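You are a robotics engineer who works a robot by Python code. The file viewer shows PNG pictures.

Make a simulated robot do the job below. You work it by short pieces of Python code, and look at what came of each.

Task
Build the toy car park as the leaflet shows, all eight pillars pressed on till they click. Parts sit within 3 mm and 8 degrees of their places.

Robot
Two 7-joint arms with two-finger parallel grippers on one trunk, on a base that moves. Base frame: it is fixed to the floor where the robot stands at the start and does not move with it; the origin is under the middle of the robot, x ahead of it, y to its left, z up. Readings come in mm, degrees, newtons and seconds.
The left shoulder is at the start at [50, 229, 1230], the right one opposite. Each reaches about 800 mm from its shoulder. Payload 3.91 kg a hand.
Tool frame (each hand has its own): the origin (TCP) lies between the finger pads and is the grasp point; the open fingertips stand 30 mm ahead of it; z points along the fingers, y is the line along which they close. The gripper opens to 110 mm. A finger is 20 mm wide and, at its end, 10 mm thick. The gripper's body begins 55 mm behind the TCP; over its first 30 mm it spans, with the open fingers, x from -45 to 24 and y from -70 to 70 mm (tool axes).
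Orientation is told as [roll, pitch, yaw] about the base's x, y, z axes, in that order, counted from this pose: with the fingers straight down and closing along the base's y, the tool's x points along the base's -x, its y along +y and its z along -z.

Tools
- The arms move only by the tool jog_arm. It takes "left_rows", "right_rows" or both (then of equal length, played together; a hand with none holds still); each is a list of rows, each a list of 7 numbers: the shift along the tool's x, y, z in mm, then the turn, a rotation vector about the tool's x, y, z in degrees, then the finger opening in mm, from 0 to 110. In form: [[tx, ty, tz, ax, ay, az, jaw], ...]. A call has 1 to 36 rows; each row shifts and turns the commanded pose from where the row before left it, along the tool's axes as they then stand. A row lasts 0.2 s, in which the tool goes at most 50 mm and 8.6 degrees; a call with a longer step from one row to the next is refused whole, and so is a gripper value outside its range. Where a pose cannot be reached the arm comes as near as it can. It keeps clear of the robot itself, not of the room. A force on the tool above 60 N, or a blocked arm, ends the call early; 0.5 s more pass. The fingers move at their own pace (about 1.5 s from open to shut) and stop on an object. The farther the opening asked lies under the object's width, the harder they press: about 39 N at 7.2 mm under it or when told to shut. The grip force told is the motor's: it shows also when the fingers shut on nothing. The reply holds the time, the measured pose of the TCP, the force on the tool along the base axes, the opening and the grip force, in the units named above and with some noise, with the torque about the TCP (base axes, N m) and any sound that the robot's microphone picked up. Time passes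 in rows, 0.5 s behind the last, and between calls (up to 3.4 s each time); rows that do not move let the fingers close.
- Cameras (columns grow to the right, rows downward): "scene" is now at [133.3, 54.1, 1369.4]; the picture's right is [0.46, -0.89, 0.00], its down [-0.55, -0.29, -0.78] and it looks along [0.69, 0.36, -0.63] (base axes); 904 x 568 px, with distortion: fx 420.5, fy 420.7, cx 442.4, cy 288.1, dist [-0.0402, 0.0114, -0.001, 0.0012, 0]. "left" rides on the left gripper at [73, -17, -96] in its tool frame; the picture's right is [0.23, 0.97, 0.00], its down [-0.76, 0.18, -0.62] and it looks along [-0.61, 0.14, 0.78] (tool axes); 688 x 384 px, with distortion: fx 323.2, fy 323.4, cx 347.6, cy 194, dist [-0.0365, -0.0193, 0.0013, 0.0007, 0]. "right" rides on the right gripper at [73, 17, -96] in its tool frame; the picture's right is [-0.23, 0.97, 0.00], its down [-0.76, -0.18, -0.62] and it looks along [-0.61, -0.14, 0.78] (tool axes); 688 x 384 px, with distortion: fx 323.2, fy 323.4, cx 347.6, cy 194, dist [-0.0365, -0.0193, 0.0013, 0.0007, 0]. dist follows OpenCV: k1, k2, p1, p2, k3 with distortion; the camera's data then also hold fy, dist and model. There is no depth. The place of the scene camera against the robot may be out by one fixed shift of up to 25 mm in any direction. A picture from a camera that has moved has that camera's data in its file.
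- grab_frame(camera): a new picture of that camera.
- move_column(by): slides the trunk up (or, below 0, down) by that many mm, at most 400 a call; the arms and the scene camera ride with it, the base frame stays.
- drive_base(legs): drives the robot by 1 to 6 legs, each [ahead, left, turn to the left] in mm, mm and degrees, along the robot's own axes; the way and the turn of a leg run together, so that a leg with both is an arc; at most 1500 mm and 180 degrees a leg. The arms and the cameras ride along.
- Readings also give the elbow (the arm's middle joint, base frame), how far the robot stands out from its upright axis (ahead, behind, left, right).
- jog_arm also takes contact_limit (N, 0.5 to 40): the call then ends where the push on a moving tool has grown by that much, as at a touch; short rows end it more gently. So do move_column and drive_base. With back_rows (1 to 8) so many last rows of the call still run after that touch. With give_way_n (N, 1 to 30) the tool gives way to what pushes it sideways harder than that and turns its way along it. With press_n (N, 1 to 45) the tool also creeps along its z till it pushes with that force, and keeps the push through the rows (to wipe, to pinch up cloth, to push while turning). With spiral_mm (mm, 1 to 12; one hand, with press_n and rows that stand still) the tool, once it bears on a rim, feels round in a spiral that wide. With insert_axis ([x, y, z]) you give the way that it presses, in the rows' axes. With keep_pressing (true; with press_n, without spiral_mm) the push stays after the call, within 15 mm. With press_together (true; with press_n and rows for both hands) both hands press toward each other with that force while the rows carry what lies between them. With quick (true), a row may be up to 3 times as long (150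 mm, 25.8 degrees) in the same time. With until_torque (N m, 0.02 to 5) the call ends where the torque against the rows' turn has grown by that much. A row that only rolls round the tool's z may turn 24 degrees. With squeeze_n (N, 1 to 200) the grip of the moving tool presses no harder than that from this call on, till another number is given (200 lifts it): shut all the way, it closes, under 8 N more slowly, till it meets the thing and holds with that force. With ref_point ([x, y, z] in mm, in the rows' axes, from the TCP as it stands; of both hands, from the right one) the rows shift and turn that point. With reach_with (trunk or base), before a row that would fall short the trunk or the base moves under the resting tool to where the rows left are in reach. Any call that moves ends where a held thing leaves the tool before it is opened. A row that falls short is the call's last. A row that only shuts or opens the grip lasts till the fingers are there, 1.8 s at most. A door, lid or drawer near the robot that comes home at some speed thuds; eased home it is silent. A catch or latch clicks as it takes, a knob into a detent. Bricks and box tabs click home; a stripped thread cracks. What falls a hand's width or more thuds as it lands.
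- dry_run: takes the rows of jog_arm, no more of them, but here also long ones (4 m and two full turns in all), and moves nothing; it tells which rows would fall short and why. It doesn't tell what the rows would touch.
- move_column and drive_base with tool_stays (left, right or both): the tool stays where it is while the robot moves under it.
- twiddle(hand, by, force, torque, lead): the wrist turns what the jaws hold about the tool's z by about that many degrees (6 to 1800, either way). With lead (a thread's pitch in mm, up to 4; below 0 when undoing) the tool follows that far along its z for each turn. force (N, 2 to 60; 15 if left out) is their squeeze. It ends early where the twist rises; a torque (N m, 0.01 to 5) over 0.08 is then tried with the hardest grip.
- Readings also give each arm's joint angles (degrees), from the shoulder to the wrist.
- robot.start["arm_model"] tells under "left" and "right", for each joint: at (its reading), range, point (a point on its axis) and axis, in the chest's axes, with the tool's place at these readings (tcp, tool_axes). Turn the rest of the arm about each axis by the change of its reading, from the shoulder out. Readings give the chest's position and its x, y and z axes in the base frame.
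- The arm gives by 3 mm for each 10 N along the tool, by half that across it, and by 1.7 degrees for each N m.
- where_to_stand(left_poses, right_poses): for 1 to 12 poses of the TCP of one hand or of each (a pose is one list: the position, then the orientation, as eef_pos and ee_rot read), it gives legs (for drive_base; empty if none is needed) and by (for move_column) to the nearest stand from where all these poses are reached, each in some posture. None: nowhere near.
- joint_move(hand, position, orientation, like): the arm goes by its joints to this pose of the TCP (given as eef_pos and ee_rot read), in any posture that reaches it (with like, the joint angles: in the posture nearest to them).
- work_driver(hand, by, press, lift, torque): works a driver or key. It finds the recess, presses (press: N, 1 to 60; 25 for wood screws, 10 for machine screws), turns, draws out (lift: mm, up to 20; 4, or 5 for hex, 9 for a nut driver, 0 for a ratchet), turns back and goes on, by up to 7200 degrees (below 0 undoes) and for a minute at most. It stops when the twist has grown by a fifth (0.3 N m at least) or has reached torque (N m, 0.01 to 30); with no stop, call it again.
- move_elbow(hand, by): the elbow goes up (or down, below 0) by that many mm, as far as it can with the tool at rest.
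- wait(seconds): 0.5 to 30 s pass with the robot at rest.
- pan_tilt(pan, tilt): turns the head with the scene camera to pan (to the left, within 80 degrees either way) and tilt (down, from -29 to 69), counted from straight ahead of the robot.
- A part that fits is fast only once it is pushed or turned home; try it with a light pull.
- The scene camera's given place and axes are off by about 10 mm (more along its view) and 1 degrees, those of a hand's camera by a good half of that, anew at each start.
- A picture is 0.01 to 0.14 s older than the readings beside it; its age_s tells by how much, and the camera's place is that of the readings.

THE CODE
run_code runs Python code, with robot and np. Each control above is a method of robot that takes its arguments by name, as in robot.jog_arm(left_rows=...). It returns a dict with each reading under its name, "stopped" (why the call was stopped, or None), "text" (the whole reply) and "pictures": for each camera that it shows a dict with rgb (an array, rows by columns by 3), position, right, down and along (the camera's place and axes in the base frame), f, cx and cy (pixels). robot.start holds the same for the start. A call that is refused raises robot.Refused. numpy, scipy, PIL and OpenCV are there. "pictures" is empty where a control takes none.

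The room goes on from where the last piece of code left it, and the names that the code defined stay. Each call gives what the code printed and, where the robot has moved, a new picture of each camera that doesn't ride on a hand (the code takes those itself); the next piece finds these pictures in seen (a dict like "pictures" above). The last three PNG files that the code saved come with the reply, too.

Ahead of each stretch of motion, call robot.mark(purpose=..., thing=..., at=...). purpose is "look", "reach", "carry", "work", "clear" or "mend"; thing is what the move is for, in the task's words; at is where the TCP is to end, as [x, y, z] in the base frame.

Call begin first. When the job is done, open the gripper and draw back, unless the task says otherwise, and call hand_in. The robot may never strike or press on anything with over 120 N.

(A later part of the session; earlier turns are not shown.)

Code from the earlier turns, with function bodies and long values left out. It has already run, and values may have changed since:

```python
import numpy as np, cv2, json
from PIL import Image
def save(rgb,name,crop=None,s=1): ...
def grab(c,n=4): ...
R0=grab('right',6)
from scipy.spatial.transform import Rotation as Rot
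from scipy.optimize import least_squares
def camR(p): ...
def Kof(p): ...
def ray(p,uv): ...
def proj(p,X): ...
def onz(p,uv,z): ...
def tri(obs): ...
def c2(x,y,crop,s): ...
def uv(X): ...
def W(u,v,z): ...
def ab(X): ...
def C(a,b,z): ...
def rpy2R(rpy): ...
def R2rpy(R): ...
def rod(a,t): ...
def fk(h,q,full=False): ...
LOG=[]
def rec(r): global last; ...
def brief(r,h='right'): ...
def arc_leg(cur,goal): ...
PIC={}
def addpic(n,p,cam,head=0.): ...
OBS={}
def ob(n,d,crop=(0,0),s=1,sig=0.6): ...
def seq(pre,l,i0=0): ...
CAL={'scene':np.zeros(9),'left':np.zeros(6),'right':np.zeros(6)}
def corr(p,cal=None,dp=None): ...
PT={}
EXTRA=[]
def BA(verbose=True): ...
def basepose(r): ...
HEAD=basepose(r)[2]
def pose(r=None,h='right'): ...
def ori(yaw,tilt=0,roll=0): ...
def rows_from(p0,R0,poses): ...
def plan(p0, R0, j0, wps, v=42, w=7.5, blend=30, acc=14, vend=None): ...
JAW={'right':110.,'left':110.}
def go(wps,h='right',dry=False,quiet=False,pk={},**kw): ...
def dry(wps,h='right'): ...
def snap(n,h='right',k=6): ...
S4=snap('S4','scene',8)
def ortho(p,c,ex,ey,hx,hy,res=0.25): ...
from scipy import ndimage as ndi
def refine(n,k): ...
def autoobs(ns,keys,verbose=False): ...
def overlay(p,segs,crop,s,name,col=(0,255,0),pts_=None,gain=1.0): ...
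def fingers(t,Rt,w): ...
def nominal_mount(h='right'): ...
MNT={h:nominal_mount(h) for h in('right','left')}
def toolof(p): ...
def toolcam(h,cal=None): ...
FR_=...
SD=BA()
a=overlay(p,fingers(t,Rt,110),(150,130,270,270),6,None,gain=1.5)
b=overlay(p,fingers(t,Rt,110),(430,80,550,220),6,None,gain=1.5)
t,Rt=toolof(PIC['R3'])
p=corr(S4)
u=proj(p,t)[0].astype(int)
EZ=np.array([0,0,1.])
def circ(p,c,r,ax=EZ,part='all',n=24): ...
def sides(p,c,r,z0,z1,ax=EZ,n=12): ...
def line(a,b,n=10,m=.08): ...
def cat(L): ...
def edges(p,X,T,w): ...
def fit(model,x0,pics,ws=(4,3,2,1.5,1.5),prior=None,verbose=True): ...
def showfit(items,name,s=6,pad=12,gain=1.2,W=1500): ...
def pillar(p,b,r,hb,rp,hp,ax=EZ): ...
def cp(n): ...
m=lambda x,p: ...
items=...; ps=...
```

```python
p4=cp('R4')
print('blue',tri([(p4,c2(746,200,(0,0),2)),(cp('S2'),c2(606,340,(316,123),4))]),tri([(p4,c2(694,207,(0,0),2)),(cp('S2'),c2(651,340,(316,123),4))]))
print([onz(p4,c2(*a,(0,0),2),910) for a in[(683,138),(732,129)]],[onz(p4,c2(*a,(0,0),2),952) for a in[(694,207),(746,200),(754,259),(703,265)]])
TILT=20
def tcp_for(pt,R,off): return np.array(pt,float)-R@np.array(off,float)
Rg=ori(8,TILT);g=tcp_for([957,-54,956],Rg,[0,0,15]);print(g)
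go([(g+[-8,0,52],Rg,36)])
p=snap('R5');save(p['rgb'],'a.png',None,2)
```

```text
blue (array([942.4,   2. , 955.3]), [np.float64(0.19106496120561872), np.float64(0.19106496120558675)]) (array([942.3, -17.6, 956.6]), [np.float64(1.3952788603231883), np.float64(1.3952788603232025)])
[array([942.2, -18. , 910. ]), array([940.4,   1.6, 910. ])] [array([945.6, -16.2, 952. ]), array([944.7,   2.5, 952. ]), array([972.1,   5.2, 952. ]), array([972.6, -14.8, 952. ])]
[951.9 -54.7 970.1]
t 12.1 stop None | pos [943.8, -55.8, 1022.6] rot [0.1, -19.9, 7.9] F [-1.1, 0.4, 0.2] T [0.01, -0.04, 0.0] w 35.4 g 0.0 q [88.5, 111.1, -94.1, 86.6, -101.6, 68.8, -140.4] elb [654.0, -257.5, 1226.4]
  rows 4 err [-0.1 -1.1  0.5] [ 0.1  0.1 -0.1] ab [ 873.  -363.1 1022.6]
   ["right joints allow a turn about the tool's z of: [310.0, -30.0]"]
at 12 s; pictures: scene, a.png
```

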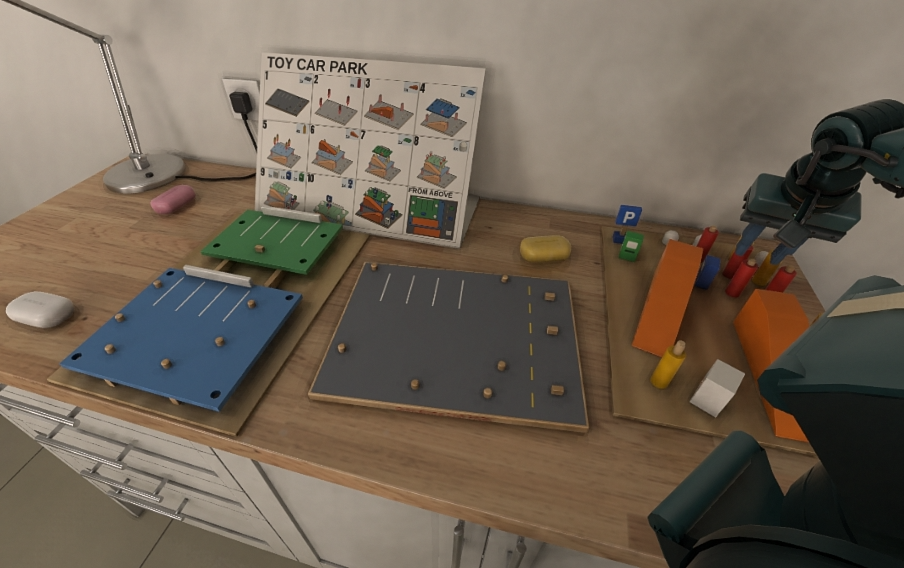

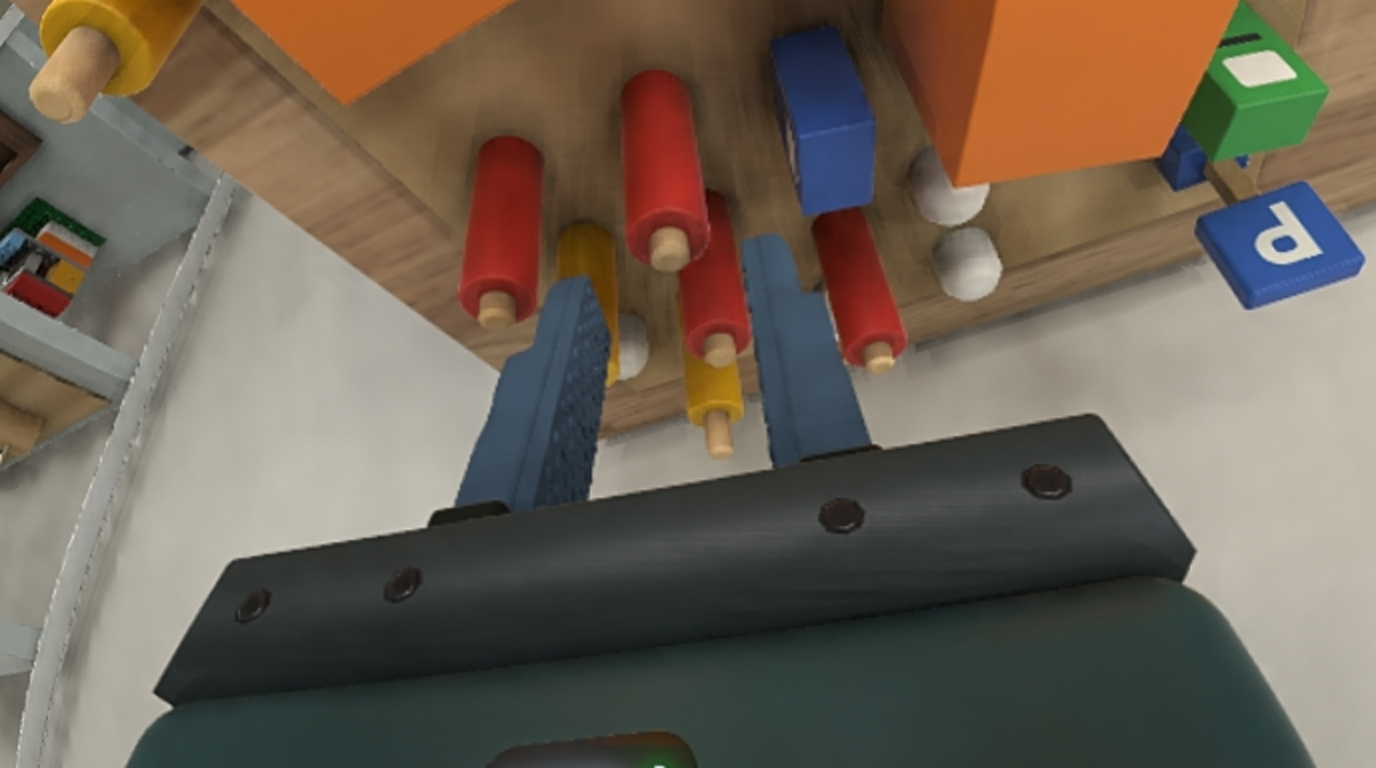

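```python
def axis_of(a,b): v=np.array([a/60,b/60,1.]);return v/np.linalg.norm(v)
def pillar_obs(n,k,b0,sig=.4,items=None):
    p=cp(n);hp=7 if k[0]=='R' else 16
    m=lambda x,p:pillar(p,x[:3],x[5],60,4.6,hp,axis_of(x[3],x[4]))
    x=fit(m,[*b0,0,0,11],[p],ws=(4,3,2,1.5),prior=[8,8,8,3,3,.3],verbose=False)
    u=proj(p,[x[:3],x[:3]+60*axis_of(x[3],x[4])]);OBS[(n,k+'b')]=(*u[0],sig);OBS[(n,k+'t')]=(*u[1],sig)
    if items is not None: items.append((p,m(x,p)[0]))
items=[]
for k,ns in {'R1':['R1','R3','R4','R5','S2','S4'],'R4':['R3','R4','R5'],'R3':['R4','R5'],'R2':['R4','R5','S2'],'Y2':['R4','S2'],'Y1':['R1','R3','S0','S2','S4']}.items():
    for n in ns: pillar_obs(n,k,[PT[k][0]-1,PT[k][1],911],items=items)
showfit(items,'a.png',s=4,pad=6)
def pil_con(cal,X):
    ks=[k[:-1] for k in X if k[-1]=='b' and k[0] in 'RY' and k[:-1]+'t' in X]
    D=np.array([X[k+'t']-X[k+'b'] for k in ks]);z=np.array([X[k+'b'][2] for k in ks])
    return np.concatenate([D[:,:2].ravel()/.1,(D[:,2]-D[:,2].mean())/.1,(z-z.mean())/.1,[(D[:,2].mean()-60)/1.]])
EXTRA[1:]=[pil_con]
for key in [k for k in OBS if k[1] in('R1','R2','R3','R4','Y1','Y2','Y3','Y4')]: OBS[key]=(*OBS[key][:2],1.2)
ob('R5',dict(Y4=(55,103),Y3=(722,451)),s=2,sig=1.2)
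SD=BA()
for k in PT: 
    if k in SD and k[0] in 'dRY': print(k,PT[k],SD[k])
```

```text
scene [-0.15  0.03 -0.59  0.66  1.18 -6.34  2.41 -2.7   2.09] +- [0.07 0.06 0.06 0.75 4.63 3.99 0.72 0.7  6.09]
left [ 0.43  0.12  0.17  5.94 -3.82  1.88] +- [0.12 0.09 0.07 0.84 1.16 0.73]
right [ -0.23   0.67   0.45   3.71   2.22 -10.82] +- [0.08 0.06 0.05 0.22 0.27 0.4 ]
L0 16 rms 0.43 dp [-0.05  0.03 -0.05 -0.11 -0.33 -0.15] []
L1 13 rms 0.18 dp [ 0.05  0.01  0.05 -0.19  0.35  0.12] []
R0 3 rms 0.18 dp [-0.07  0.03 -0.04 -0.04 -0.39 -0.24] []
R1 22 rms 0.80 dp [ 0.03 -0.03  0.05 -0.32  0.26  0.64] [('Y1', np.float64(1.6)), ('Y4', np.float64(2.7)), ('R1', np.float64(1.6))]
R2 9 rms 0.47 dp [ 0.03  0.04  0.03 -0.36  0.21  0.21] []
R3 15 rms 0.49 dp [ 0.    0.08 -0.02 -0.66  0.14 -0.16] []
R4 17 rms 0.56 dp [ 0.01 -0.02  0.01  0.16 -0.09  0.12] [('Y4', np.float64(1.6))]
R5 10 rms 0.79 dp [ 0.03  0.02 -0.03  0.13 -0.24 -0.55] [('Y4', np.float64(1.9))]
S0 27 rms 0.34 dp [ 0.11  0.02  0.1   0.24  0.98 -0.29] []
S1 17 rms 0.29 dp [-0.15 -0.06 -0.16  0.43 -0.91 -0.09] []
S2 25 rms 0.53 dp [ 0.14 -0.06  0.15  0.29  1.33 -0.11] []
S3 12 rms 0.19 dp [-0.06 -0.05 -0.03  0.07 -0.6   0.32] []
S4 18 rms 0.23 dp [-0.05 -0.03 -0.06  0.36 -0.7   0.17] []
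d0 [586.1 126.3 917.3] [0.5 0.3 0.8]
d1 [622.  144.6 917.2] [0.6 0.3 0.8]
d2 [658.  163.  917.2] [0.6 0.3 0.8]
d3 [694.  181.4 917.3] [0.6 0.4 0.8]
d4 [730.  199.8 917.3] [0.7 0.4 0.8]
d5 [766.  218.2 917.3] [0.8 0.4 0.8]
Y1 [710.1   2.5 987.1] [1.2 0.8 1.2]
R1 [958.1 -54.1 976.5] [1.9 0.8 1.5]
R2 [1006.5  -42.8  976.5] [2.4 0.9 1.5]
R3 [1022.3   11.6  976.5] [2.5 1.  1.5]
R4 [ 973.9 -104.7  976.5] [2.  1.1 1.5]
Y2 [1013.3  -87.6  987.1] [2.2 1.  1.2]
Y3 [1054.4  -45.3  987.1] [2.6 0.8 1.2]
Y4 [ 886.6 -156.9  987.1] [0.9 1.2 1.2]
R1b [957.5 -54.  910.5] [0.8 0.4 0.8]
R1t [957.5 -54.  971.7] [0.8 0.4 0.7]
R4b [ 973.3 -104.9  910.5] [0.8 0.5 0.8]
R4t [ 973.4 -104.9  971.7] [0.8 0.5 0.7]
R3b [1021.3   11.5  910.5] [1.  0.5 0.8]
R3t [1021.3   11.5  971.7] [1.  0.5 0.7]
R2b [1005.4  -42.9  910.5] [0.9 0.4 0.8]
R2t [1005.4  -42.8  971.7] [0.9 0.4 0.7]
Y2b [1015.1  -88.4  910.5] [1.  0.5 0.8]
Y2t [1015.1  -88.4  971.6] [1.  0.5 0.7]
Y1b [710.8   1.7 910.5] [0.5 0.3 0.8]
Y1t [710.8   1.7 971.6] [0.5 0.3 0.7]
at 12 s; pictures: a.png
```

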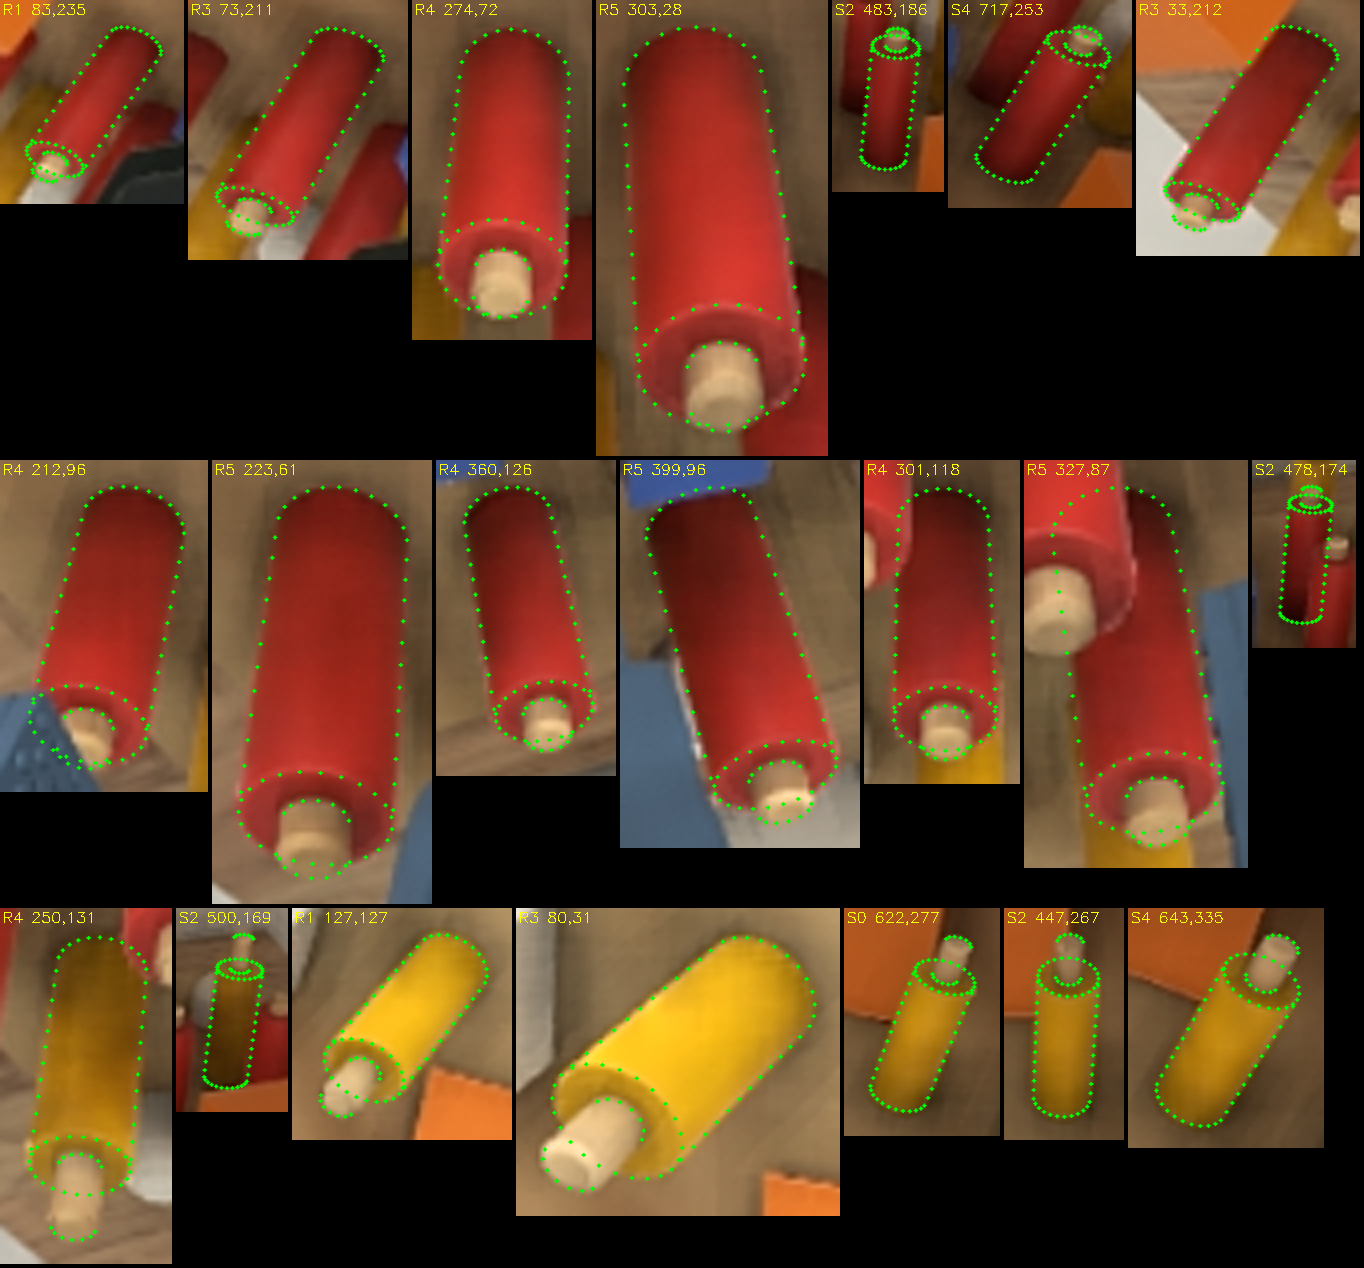

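```python
def peg(p,b,r,h,ch=1.):
    return cat([sides(p,b,r,1,h-ch-.5,n=3),circ(p,b,r,EZ,'near',20),circ(p,b+EZ*h,r-ch*.7,EZ,'far',20)])
PEG={};items=[]
init={'FL':('R2',(603,261)),'r1':('R2',(447,106)),'r2':('R2',(271,21)),'FR':('R2',(227,90)),'BR':('R2',(202,335)),'BL':('R2',(508,447))}
views={'FL':['R2','L0','L1','S4'],'r1':['R1','R2','L0','L1','S4'],'r2':['R1','R2','L0','L1','S4'],'FR':['R1','R2','L0','L1','S4'],'BR':['R1','R2','R3','L0','L1','S3'],'BL':['R2','R3','L0','L1','S4']}
for k,(n,u) in init.items():
    b=onz(cp(n),c2(*u,(0,0),2),921);ps=[cp(n) for n in views[k]]
    m=lambda x,p:peg(p,np.array([x[0],x[1],917.3]),x[2],x[3])
    x=fit(m,[b[0],b[1],5.5,8],ps,ws=(3,2,1.5,1.5),prior=[5,5,1,2]);PEG[k]=np.array([x[0],x[1],917.3]);items+=[(p,m(x,p)[0]) for p in ps]
showfit(items,'a.png',s=8,pad=5)
PU=PT['d5']-PT['d0'];PU[2]=0;PU/=np.linalg.norm(PU);PV=np.cross([0,0,1],PU);print(np.degrees(np.arctan2(PU[1],PU[0])))
for k in PEG: print(k,PEG[k],(PEG[k]-PEG['FL'])@PU,(PEG[k]-PEG['FL'])@PV)
print([np.linalg.norm(PT['bh'+a]-PT['bh'+b]) for a,b in[('FL','FR'),('BL','BR'),('FL','BL'),('FR','BR')]])
```

```text
[508.33 374.87   4.29   9.56] +- [0.17 0.14 0.12 0.49] [('R2', 21, 26), ('L0', 22, 26), ('L1', 24, 26), ('S4', 21, 26)]
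[518.81 257.07   4.31  10.17] +- [0.12 0.09 0.09 0.4 ] [('R1', 20, 26), ('R2', 17, 26), ('L0', 25, 26), ('L1', 21, 26), ('S4', 18, 26)]
[560.65 175.88   4.61   9.1 ] +- [0.14 0.08 0.08 0.36] [('R1', 24, 26), ('R2', 21, 26), ('L0', 20, 26), ('L1', 23, 26), ('S4', 24, 26)]
[607.51 181.81   4.55   9.09] +- [0.14 0.07 0.08 0.32] [('R1', 26, 26), ('R2', 24, 26), ('L0', 23, 26), ('L1', 26, 26), ('S4', 24, 26)]
[763.96 262.05   4.15   8.78] +- [0.2  0.1  0.11 0.33] [('R1', 26, 26), ('R2', 19, 26), ('R3', 23, 26), ('L0', 17, 26), ('L1', 20, 26), ('S3', 23, 26)]
[665.6  454.55   4.49   8.55] +- [0.14 0.16 0.1  0.3 ] [('R2', 23, 26), ('R3', 24, 26), ('L0', 17, 26), ('L1', 22, 26), ('S4', 18, 26)]
27.04840919296771
FL [508.3 374.9 917.3] 0.0 0.0
r1 [518.8 257.1 917.3] -44.2308514942218 -109.6733296867867
r2 [560.7 175.9 917.3] -43.889427971635094 -201.0145367643012
FR [607.5 181.8 917.3] 0.5426457320567101 -217.04285965637519
BR [764.  262.  917.3] 176.36901952513438 -216.7239403209424
BL [665.6 454.5 917.3] 176.30461392733395 -0.5497599179538123
[np.float64(216.6416201014353), np.float64(216.3612356467036), np.float64(175.9575336092701), np.float64(176.00518682384654)]
at 12 s; pictures: a.png
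```

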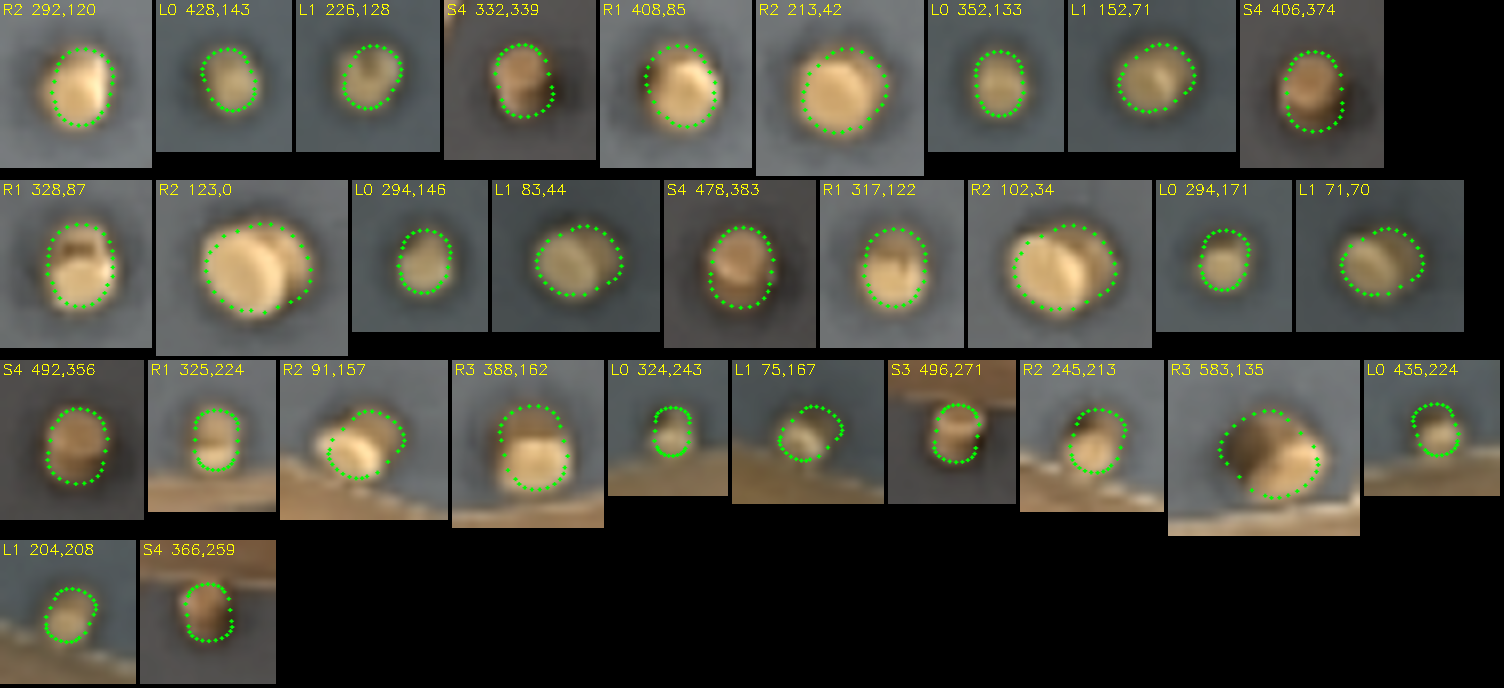

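```python
def cur(h='right'):
    p=robot.grab_frame(camera=h)['pictures'][h];p['cam']=h;return toolof(p)
def go(wps,h='right',dry=False,quiet=False,pk={},pre=[],post=[],**kw):
    p0,R0=cur(h);rows=rows_from(p0,R0,plan(p0,R0,JAW[h],wps,**pk))
    rows=[[0,0,0,0,0,0,float(j)] for j in pre]+rows+[[0,0,0,0,0,0,float(j)] for j in post]
    assert len(rows)<=36,len(rows)
    if dry: r=robot.dry_run(**{h+'_rows':rows});print(len(rows),r['text']);return r
    r=rec(robot.jog_arm(**{h+'_rows':rows},**kw));JAW[h]=rows[-1][6]
    if not quiet: report(r,h,wps[-1],len(rows))
    return r
def report(r,h='right',wp=None,n=None):
    brief(r,h);p,R=cur(h)
    print('  cam-tool',p,R2rpy(R),*(['rows',n,'err',p-wp[0],np.degrees(Rot.from_matrix(R@wp[1].T).as_rotvec())] if wp is not None else []))
    extra=[l for l in r['text'].split('\n') if not l.startswith(('left_','right_','time','trunk travel','robot x','stands','chest','head','right joints allow'))]
    if extra: print('  ',extra)
def jog(rows,h='right',**kw):
    rows=[[float(x) for x in r] for r in rows];r=rec(robot.jog_arm(**{h+'_rows':rows},**kw));JAW[h]=rows[-1][6];report(r,h);return r
def mark(purpose,thing,at): robot.mark(purpose=purpose,thing=thing,at=[float(x) for x in at])
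g=tcp_for([957.5,-54,957],Rg,[0,0,15])
mark('reach','red pillar',g)
go([(g+[0,0,30],Rg,36),(g,Rg,36)],pk=dict(v=20,acc=8))
p=snap('R6');save(p['rgb'],'a.png',None,2)
```

```text
t 13.5 stop None | pos [952.6, -52.4, 968.8] rot [-0.4, -20.0, 7.6] F [0.3, 0.3, -0.6] T [-0.04, 0.02, -0.02] w 35.4 g 0.0 q [85.6, 107.5, -102.1, 82.2, -100.3, 58.6, -138.6] elb [665.2, -244.5, 1230.2]
  cam-tool [952.6 -53.1 968.4] [ -0.5 -20.    7.7] rows 5 err [ 0.1  1.6 -2.7] [-0.5 -0.  -0.4]
at 14 s; pictures: scene, a.png
```

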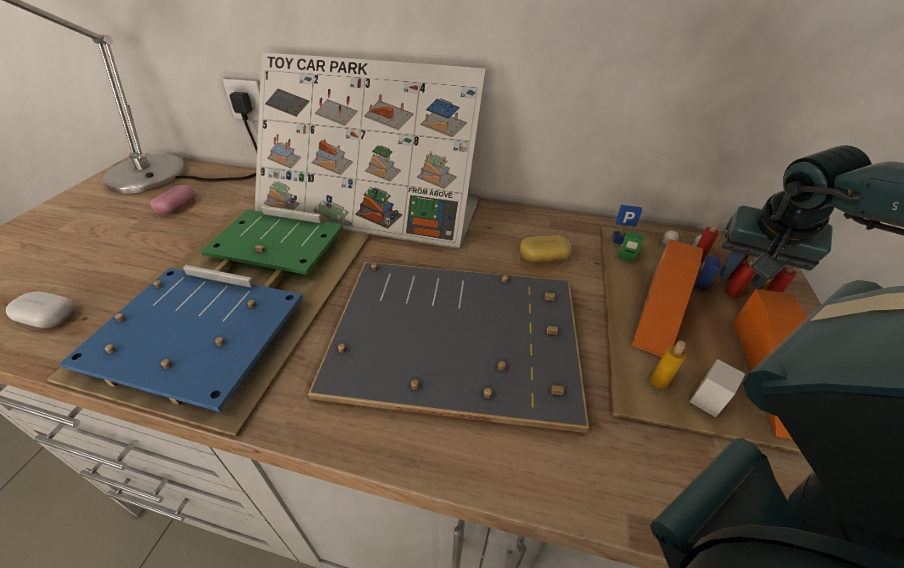

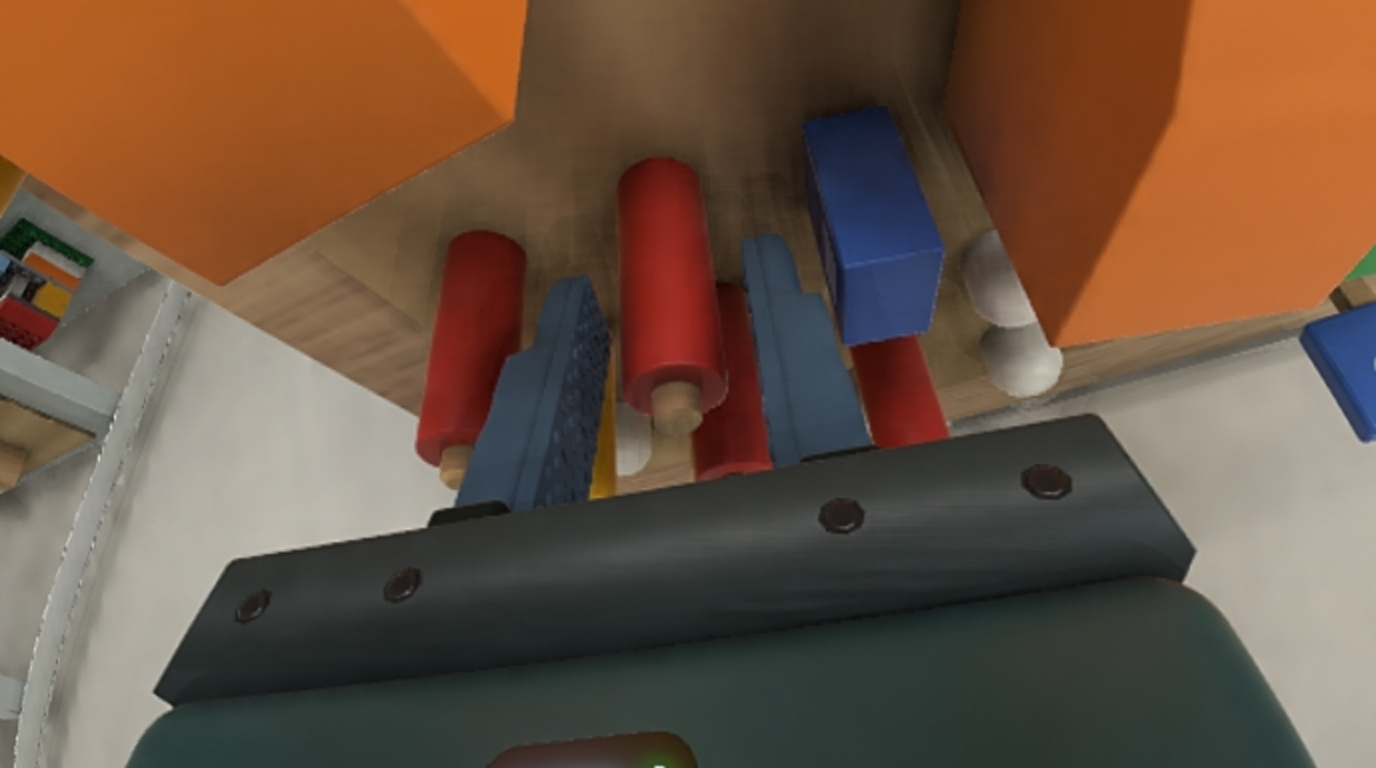

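```python
items=[]
pillar_obs('R6','R1',PT['R1b'],items=items);pillar_obs('R6','R4',PT['R4b'],items=items)
p=cp('R6')
for k in['R1b','R1t','R4b','R4t']: print(k,np.array(OBS[('R6',k)][:2])-proj(p,PT[k])[0])
m=lambda x,p:pillar(p,np.array([x[0],x[1],910.5]),11,61,4.8,6.5)
x=fit(m,PT['R1b'][:2],[p]);t,Rt=toolof(PIC['R6']);print('axis pt in tool',Rt.T@(np.array([*x,957])-t))
showfit(items,'a.png',s=5)
for L in LOG: print(L['time'],L['chest position'],L['right_eef_pos'])
for n in ['R0','R1','R2','R3','R4','R5','R6']:
    a=toolof(PIC[n]);b=PIC[n]['tool'];print(n,a[0]-b[0],np.round(np.degrees(Rot.from_matrix(a[1]@b[1].T).as_rotvec()),2).tolist())
```

```text
R1b [ 2.  -1.4]
R1t [ 2.6 -1. ]
R4b [ 1.1 -1.3]
R4t [ 1.4 -0.7]
[957.08 -52.81] +- [0.09 0.05] [('R6', 57, 74)]
axis pt in tool [-0.4 -0.2 12.3]
2.3 [127.8, -31.3, 1230.3] [502.4, 151.3, 1170.0]
4.0 [128.2, -31.2, 1230.3] [502.8, 151.5, 1169.9]
5.9 [178.6, -33.2, 1229.4] [412.0, 313.2, 1169.9]
8.2 [178.1, -33.2, 1229.0] [650.0, 152.7, 1092.2]
10.9 [177.5, -30.7, 1228.4] [907.9, -24.6, 1060.5]
12.1 [176.8, -32.9, 1226.5] [943.8, -55.8, 1022.6]
13.5 [176.9, -32.7, 1226.6] [952.6, -52.4, 968.8]
R0 [ 0.8  0.4 -0.3] [0.02, -0.01, -0.11]
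R1 [-0.3 -1.3 -0.4] [0.02, -0.02, 0.02]
R2 [-1.   0.1  0.1] [0.06, -0.02, -0.04]
R3 [ 1.8 -0.6 -0.2] [-0.02, 0.0, 0.05]
R4 [-0.9  0.8  0.8] [-0.04, 0.07, 0.07]
R5 [-0.3  0.7 -0.3] [-0.03, 0.07, 0.2]
R6 [-0.  -0.7 -0.4] [-0.09, 0.03, 0.1]
at 14 s; pictures: a.png
```

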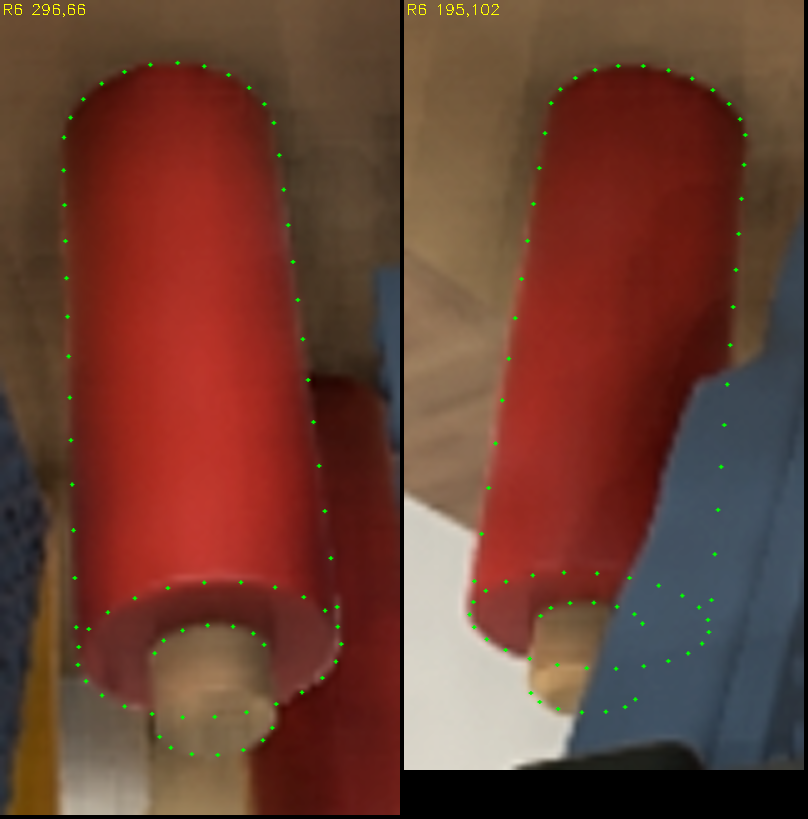

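```python
jog([[0,0,0,0,0,0,0]])
p=snap('R7');t,Rt=cur()
def held_pillar(n,b0,ax0,hp=6.5,verbose=True):
    p=toolcam('right');p['rgb']=PIC[n]['rgb'];p['name']=n
    e1=np.cross([0,1.,0],ax0);e1/=np.linalg.norm(e1);e2=np.cross(ax0,e1)
    def axf(x): a=ax0+e1*x[3]/60+e2*x[4]/60;return a/np.linalg.norm(a)
    def m(x,p):
        b=x[:3];ax=axf(x);return cat([sides(p,b,11,2,27,ax,10),circ(p,b,11,ax,'near',40),circ(p,b+ax*61,11,ax,'near',30),circ(p,b+ax*61,4.8,ax,'near',14),sides(p,b+ax*61,4.8,1,hp-2,ax,3)])
    x=fit(m,[*b0,0,0],[p],ws=(5,3,2,1.5),prior=[3,1,3,3,2],verbose=verbose)
    return x[:3],axf(x),(p,m(x,p)[0])
ax0=Rt.T@EZ;b0=np.array([-.4,0,12.3])-ax0*46.5
print(b0,ax0*100);b,ax,it=held_pillar('R7',b0,ax0);print(b,ax*100);showfit([it],'a.png')
```

```text
t 14.3 stop None | pos [952.8, -53.8, 970.1] rot [-0.4, -20.0, 7.6] F [0.0, -0.5, -0.4] T [0.0, -0.01, 0.01] w 20.6 g 39.2 q [85.6, 107.5, -101.9, 82.3, -100.3, 58.8, -138.6] elb [665.2, -244.5, 1230.2]
  cam-tool [953.  -52.8 971.8] [ -0.5 -20.    7.7]
[15.5  0.4 56. ] [-34.1  -0.8 -94. ]
[16.7  -0.34 54.31 -0.79  0.65] +- [0.17 0.1  0.63 0.35 0.13] [('R7', 60, 68)]
[16.7 -0.3 54.3] [-32.9   0.2 -94.4]
at 14 s; pictures: scene, a.png
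```

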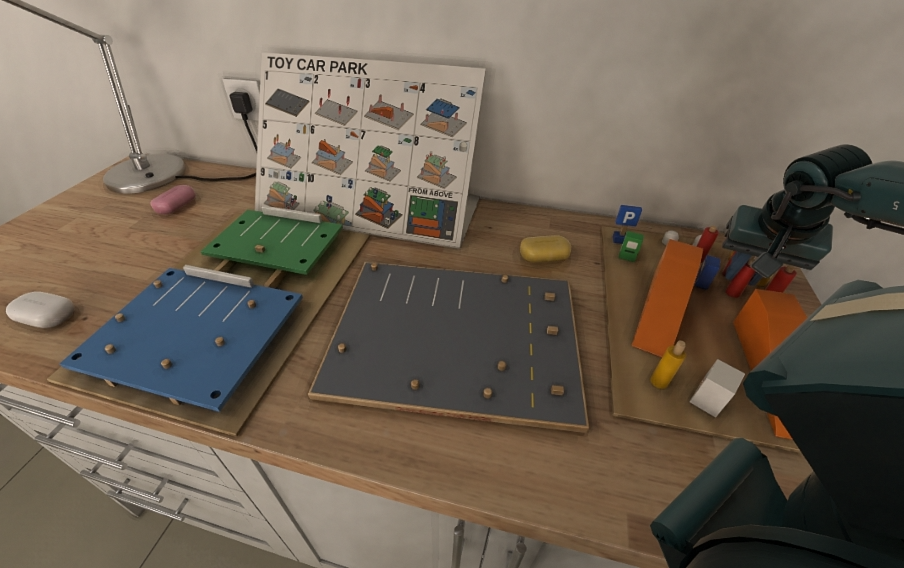

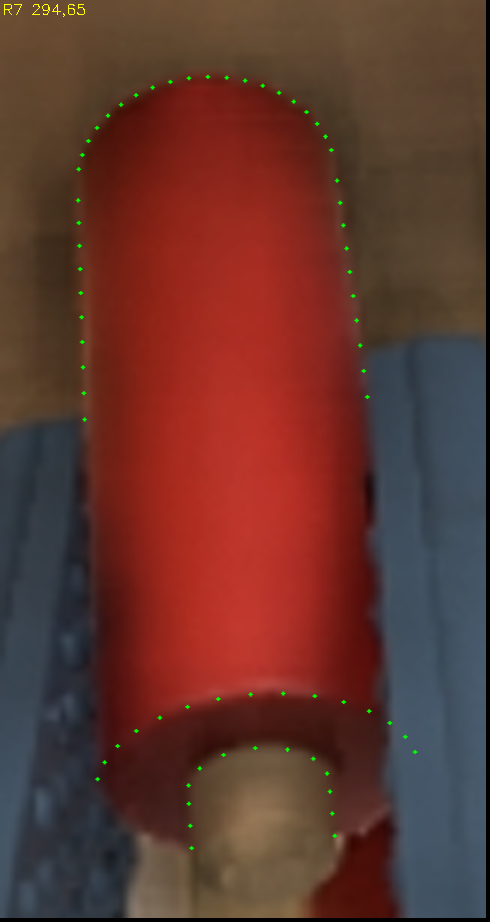

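```python
def cur(h='right'):
    p=robot.grab_frame(camera=h)['pictures'][h];p['cam']=h;a=toolof(p);b=pose(None,h)
    return (a[0]+b[0])/2,Rot.from_matrix(np.array([a[1],b[1]])).mean().as_matrix()
def snap(n,h='right',k=6):
    p=grab(h,k);addpic(n,p,h,HEAD)
    if h!='scene':
        p['tool']=pose(None,h);p['raw']=(p['position'].copy(),camR(p))
        t,Rt=cur(h);o,Rm=MNT[h];p['position']=t+Rt@o;p['right'],p['down'],p['along']=(Rt@Rm).T
    return p
for n in ['R0','R1','R2','R3','R4','R5','R6','R7']:
    p=PIC[n]
    if 'raw' in p: continue
    p['raw']=(p['position'].copy(),camR(p));a=toolof(p);b=p['tool'];t=(a[0]+b[0])/2;Rt=Rot.from_matrix(np.array([a[1],b[1]])).mean().as_matrix()
    o,Rm=MNT['right'];p['position']=t+Rt@o;p['right'],p['down'],p['along']=(Rt@Rm).T
HB,HAX=b_,ax_=held_pillar('R7',b0,ax0,verbose=False)[:2]
def upright(R,ax):
    v=R@ax;c=np.cross(v,EZ);return Rot.from_rotvec(c/(np.linalg.norm(c)+1e-12)*np.arcsin(np.linalg.norm(c))).as_matrix()@R
t,Rt=cur();Rp=ori(35,TILT)
tgt=tcp_for(PEG['BR']+[0,0,24],Rp,HB)
mark('carry','red pillar',tcp_for(PEG['BR'],Rp,HB))
go([(t+[0,0,100],Rt,0),(np.array([*tgt[:2],t[2]+100])+[25,-45,0],ori(30,TILT),0),(tgt+[0,0,25],Rp,0),(tgt,Rp,0)],pk=dict(v=42,blend=28,vend=8))
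p=snap('R8');save(p['rgb'],'a.png',None,2)
```

```text
t 17.9 stop None | pos [761.7, 259.8, 998.6] rot [0.0, -20.0, 35.2] F [1.0, 0.7, -0.3] T [0.02, -0.05, -0.02] w 20.6 g 39.5 q [83.0, 74.3, -91.3, 100.8, -111.5, 73.2, -115.3] elb [717.4, -74.2, 1217.6]
  cam-tool [761.7 260.4 998.5] [ -0.  -20.   35.2] rows 16 err [ 0.3 -0.3  0.5] [-0.  -0.   0.2]
at 18 s; pictures: scene, a.png
```

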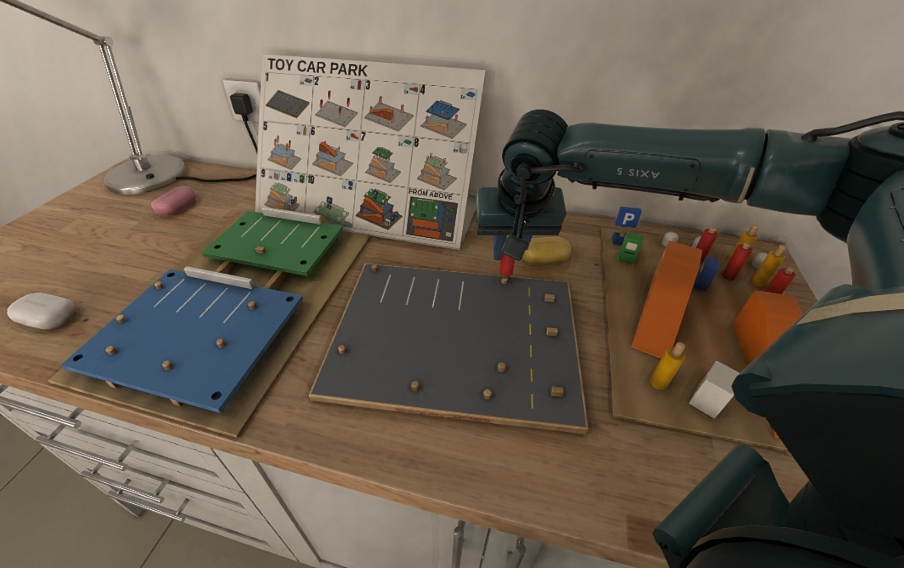

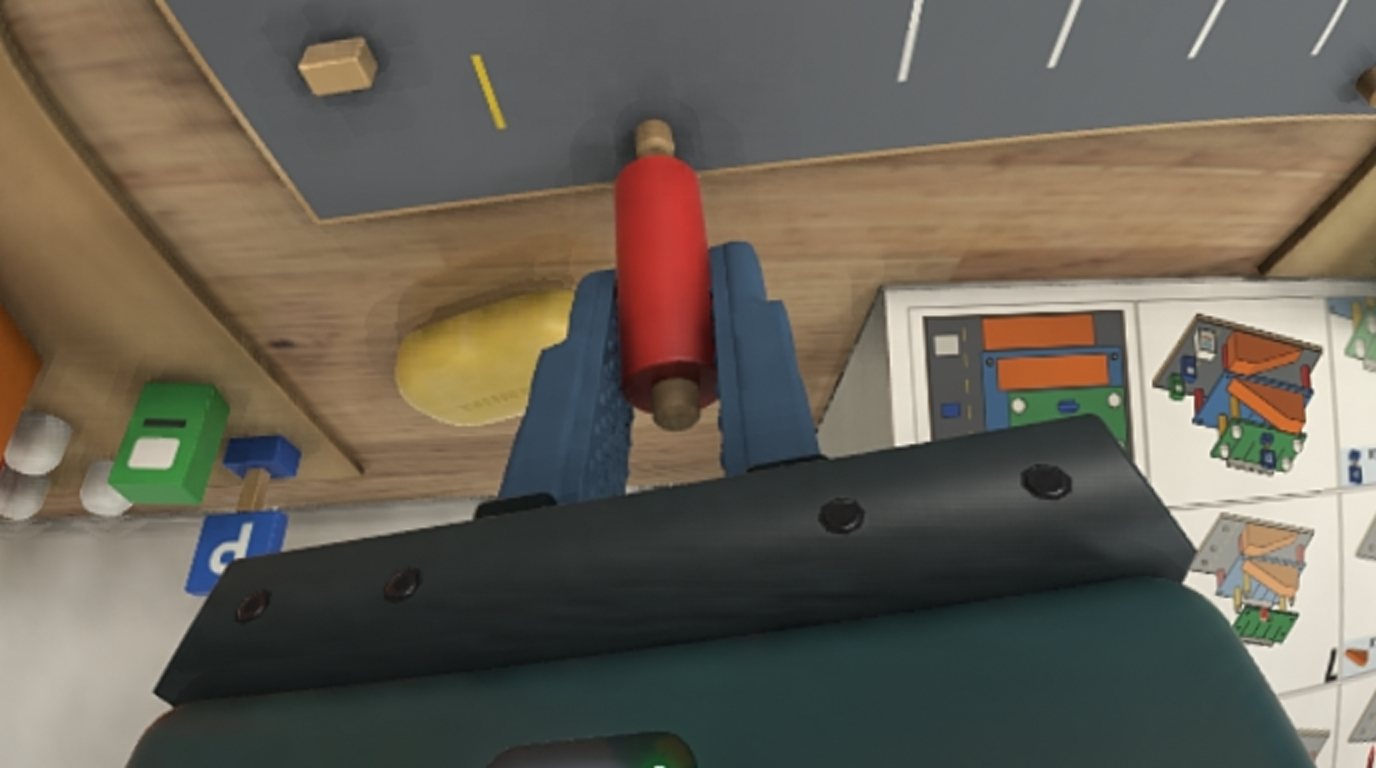

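```python
HB,HAX,it=held_pillar('R8',HB,HAX);items=[it]
p=cp('R8');t,Rt=toolof(PIC['R8'])
def peg_near(p,b,r,h): return cat([sides(p,b,r,.5,h-1.5,n=6),circ(p,b,r,EZ,'near',30),circ(p,b+EZ*h,r-1,EZ,'near',20)])
m=lambda x,p:peg_near(p,np.array([x[0],x[1],917.3]),x[2],x[3])
x=fit(m,[*PEG['BR'][:2],4.8,8],[p],prior=[5,5,.5,1]);items.append((p,m(x,p)[0]))
print('peg',x,'foot',t+Rt@HB,'axis',Rt@HAX*100,'prev',PEG['BR'])
o=refine('R8','d5');print(o,PT['d5'])
S5=snap('S5','scene',8);ps=cp('S5')
X=pillar(ps,t+Rt@HB,11,61,4.8,6.5,Rt@HAX)[0];items.append((ps,np.vstack([X[:36],peg(ps,PEG['BR'],5,8)[0]])))
showfit(items,'a.png',s=7)
im=PIC['R8']['rgb'][::-1,::-1];save(im,'b.png',(0,50,260,250),6)
```

```text
[16.17 -0.62 56.53  1.23  0.01] +- [0.16 0.08 0.58 0.34 0.12] [('R8', 61, 68)]
[765.23 262.66   4.98   6.1 ] +- [0.12 0.07 0.07 0.2 ] [('R8', 33, 37)]
peg [765.2 262.7   5.    6.1] foot [765.4 262.3 939.9] axis [  0.4   0.6 100. ] prev [764.  262.  917.3]
(array([244.2,  46.4]), (np.float64(21.25), np.float64(2.5)), array([767. , 218.3, 917.3])) [766.  218.2 917.3]
at 18 s; pictures: a.png, b.png
```

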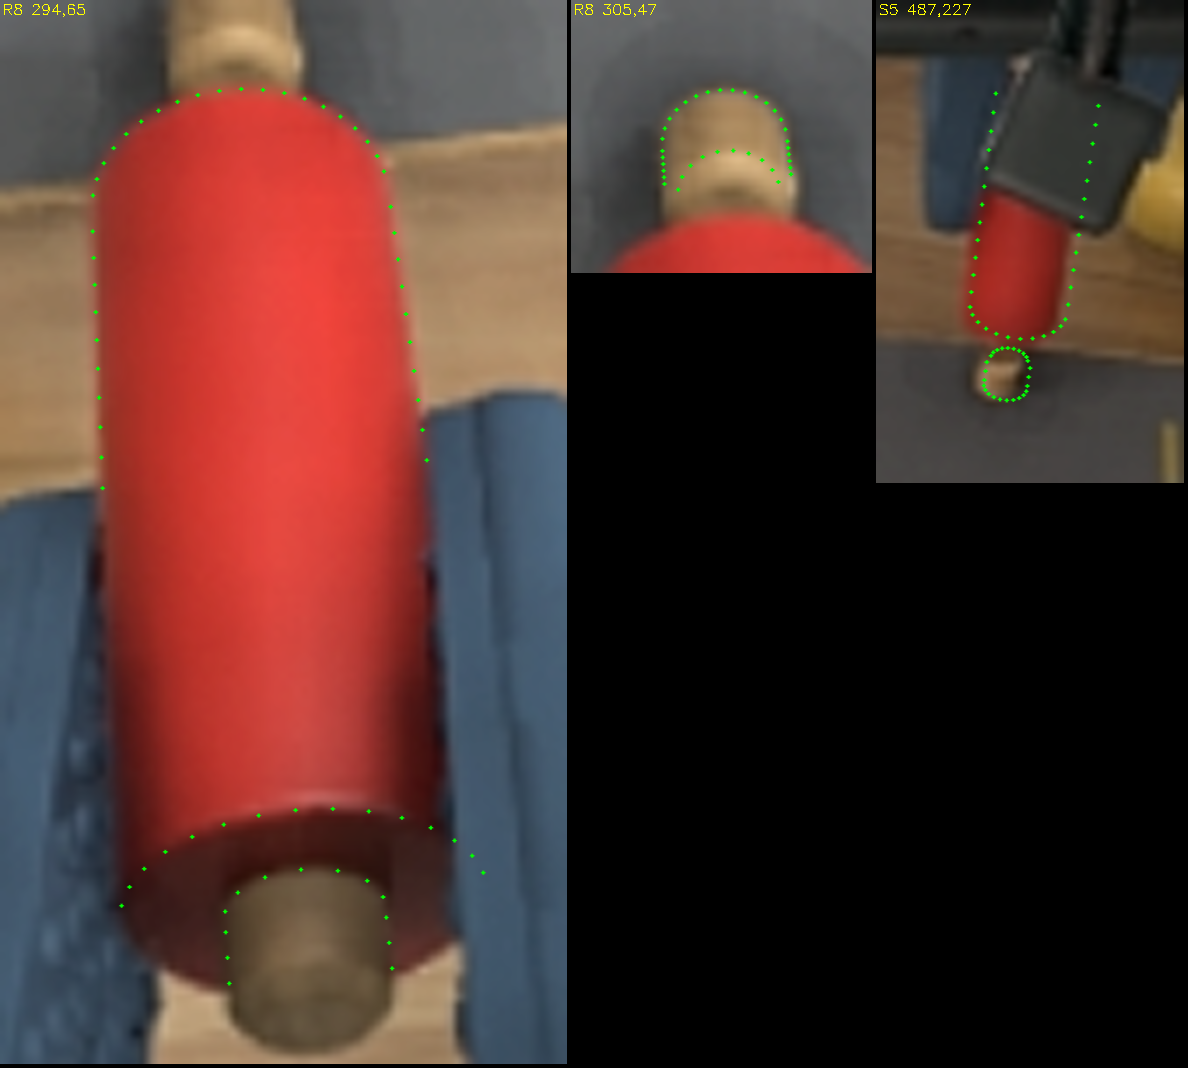

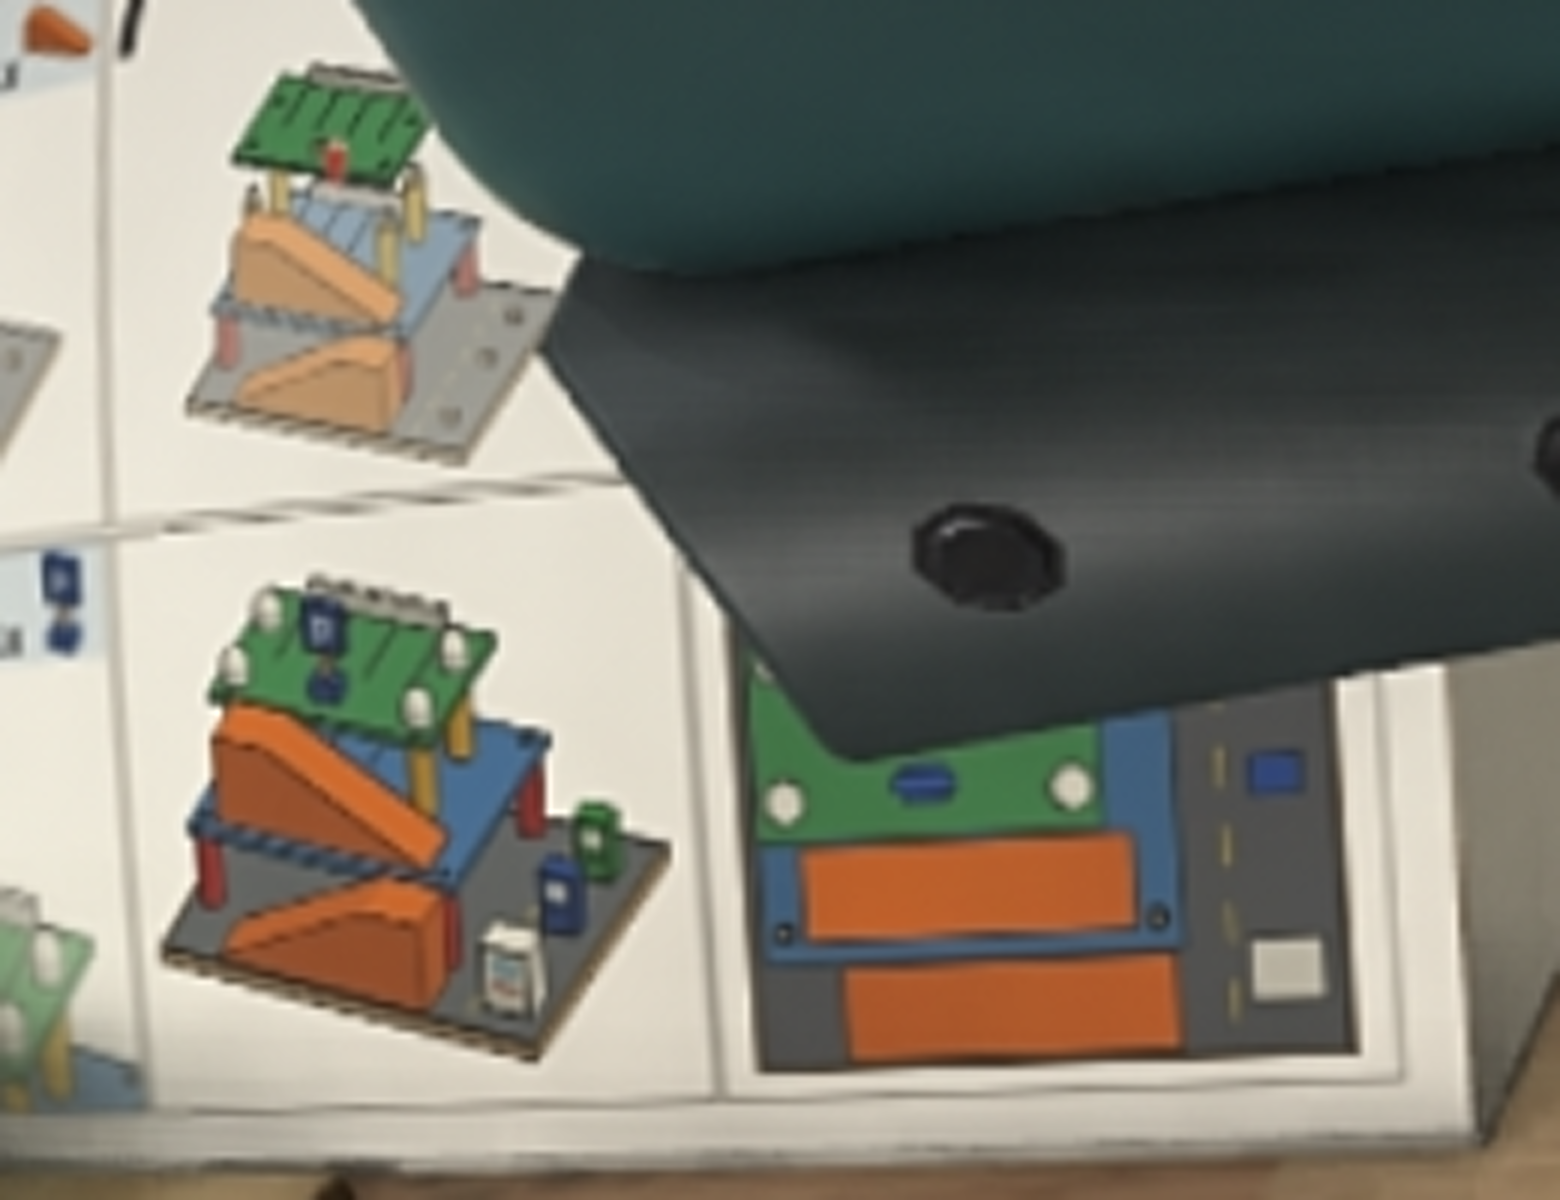

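```python
def wrows(steps,h='right',jaw=None):
    t,Rt=cur(h);return [[*(Rt.T@np.array(s,float)),0,0,0,JAW[h] if jaw is None else jaw] for s in steps]
mark('work','red pillar',tcp_for(PEG['BR'],Rp,HB))
r=jog(wrows([[-.2,.3,-5],[0,0,-5]]+[[0,0,-3]]+[[0,0,-2]]*7),contact_limit=6)
t,Rt=cur();print('foot',t+Rt@HB)
p=snap('R9');save(p['rgb'],'a.png',(230,30,430,230),5)
```

```text
t 19.6 stop stopped in row 6 (right hand): the force on the tool changed by as much as was asked; the commanded pose now lies on the row's line, as far along as the tool got | pos [760.2, 260.4, 985.5] rot [0.0, -19.9, 35.2] F [-1.5, -1.2, -0.3] T [-0.08, 0.07, -0.02] w 20.6 g 39.0 q [81.4, 73.8, -91.7, 100.3, -112.3, 71.6, -114.7] elb [718.5, -72.5, 1213.3]
  cam-tool [760.3 260.1 985.3] [  0.  -19.8  35.3]
   ["stopped in row 6 (right hand): the force on the tool changed by as much as was asked; the commanded pose now lies on the row's line, as far along as the tool got"]
foot [763.9 261.9 926.6]
at 20 s; pictures: scene, a.png
```

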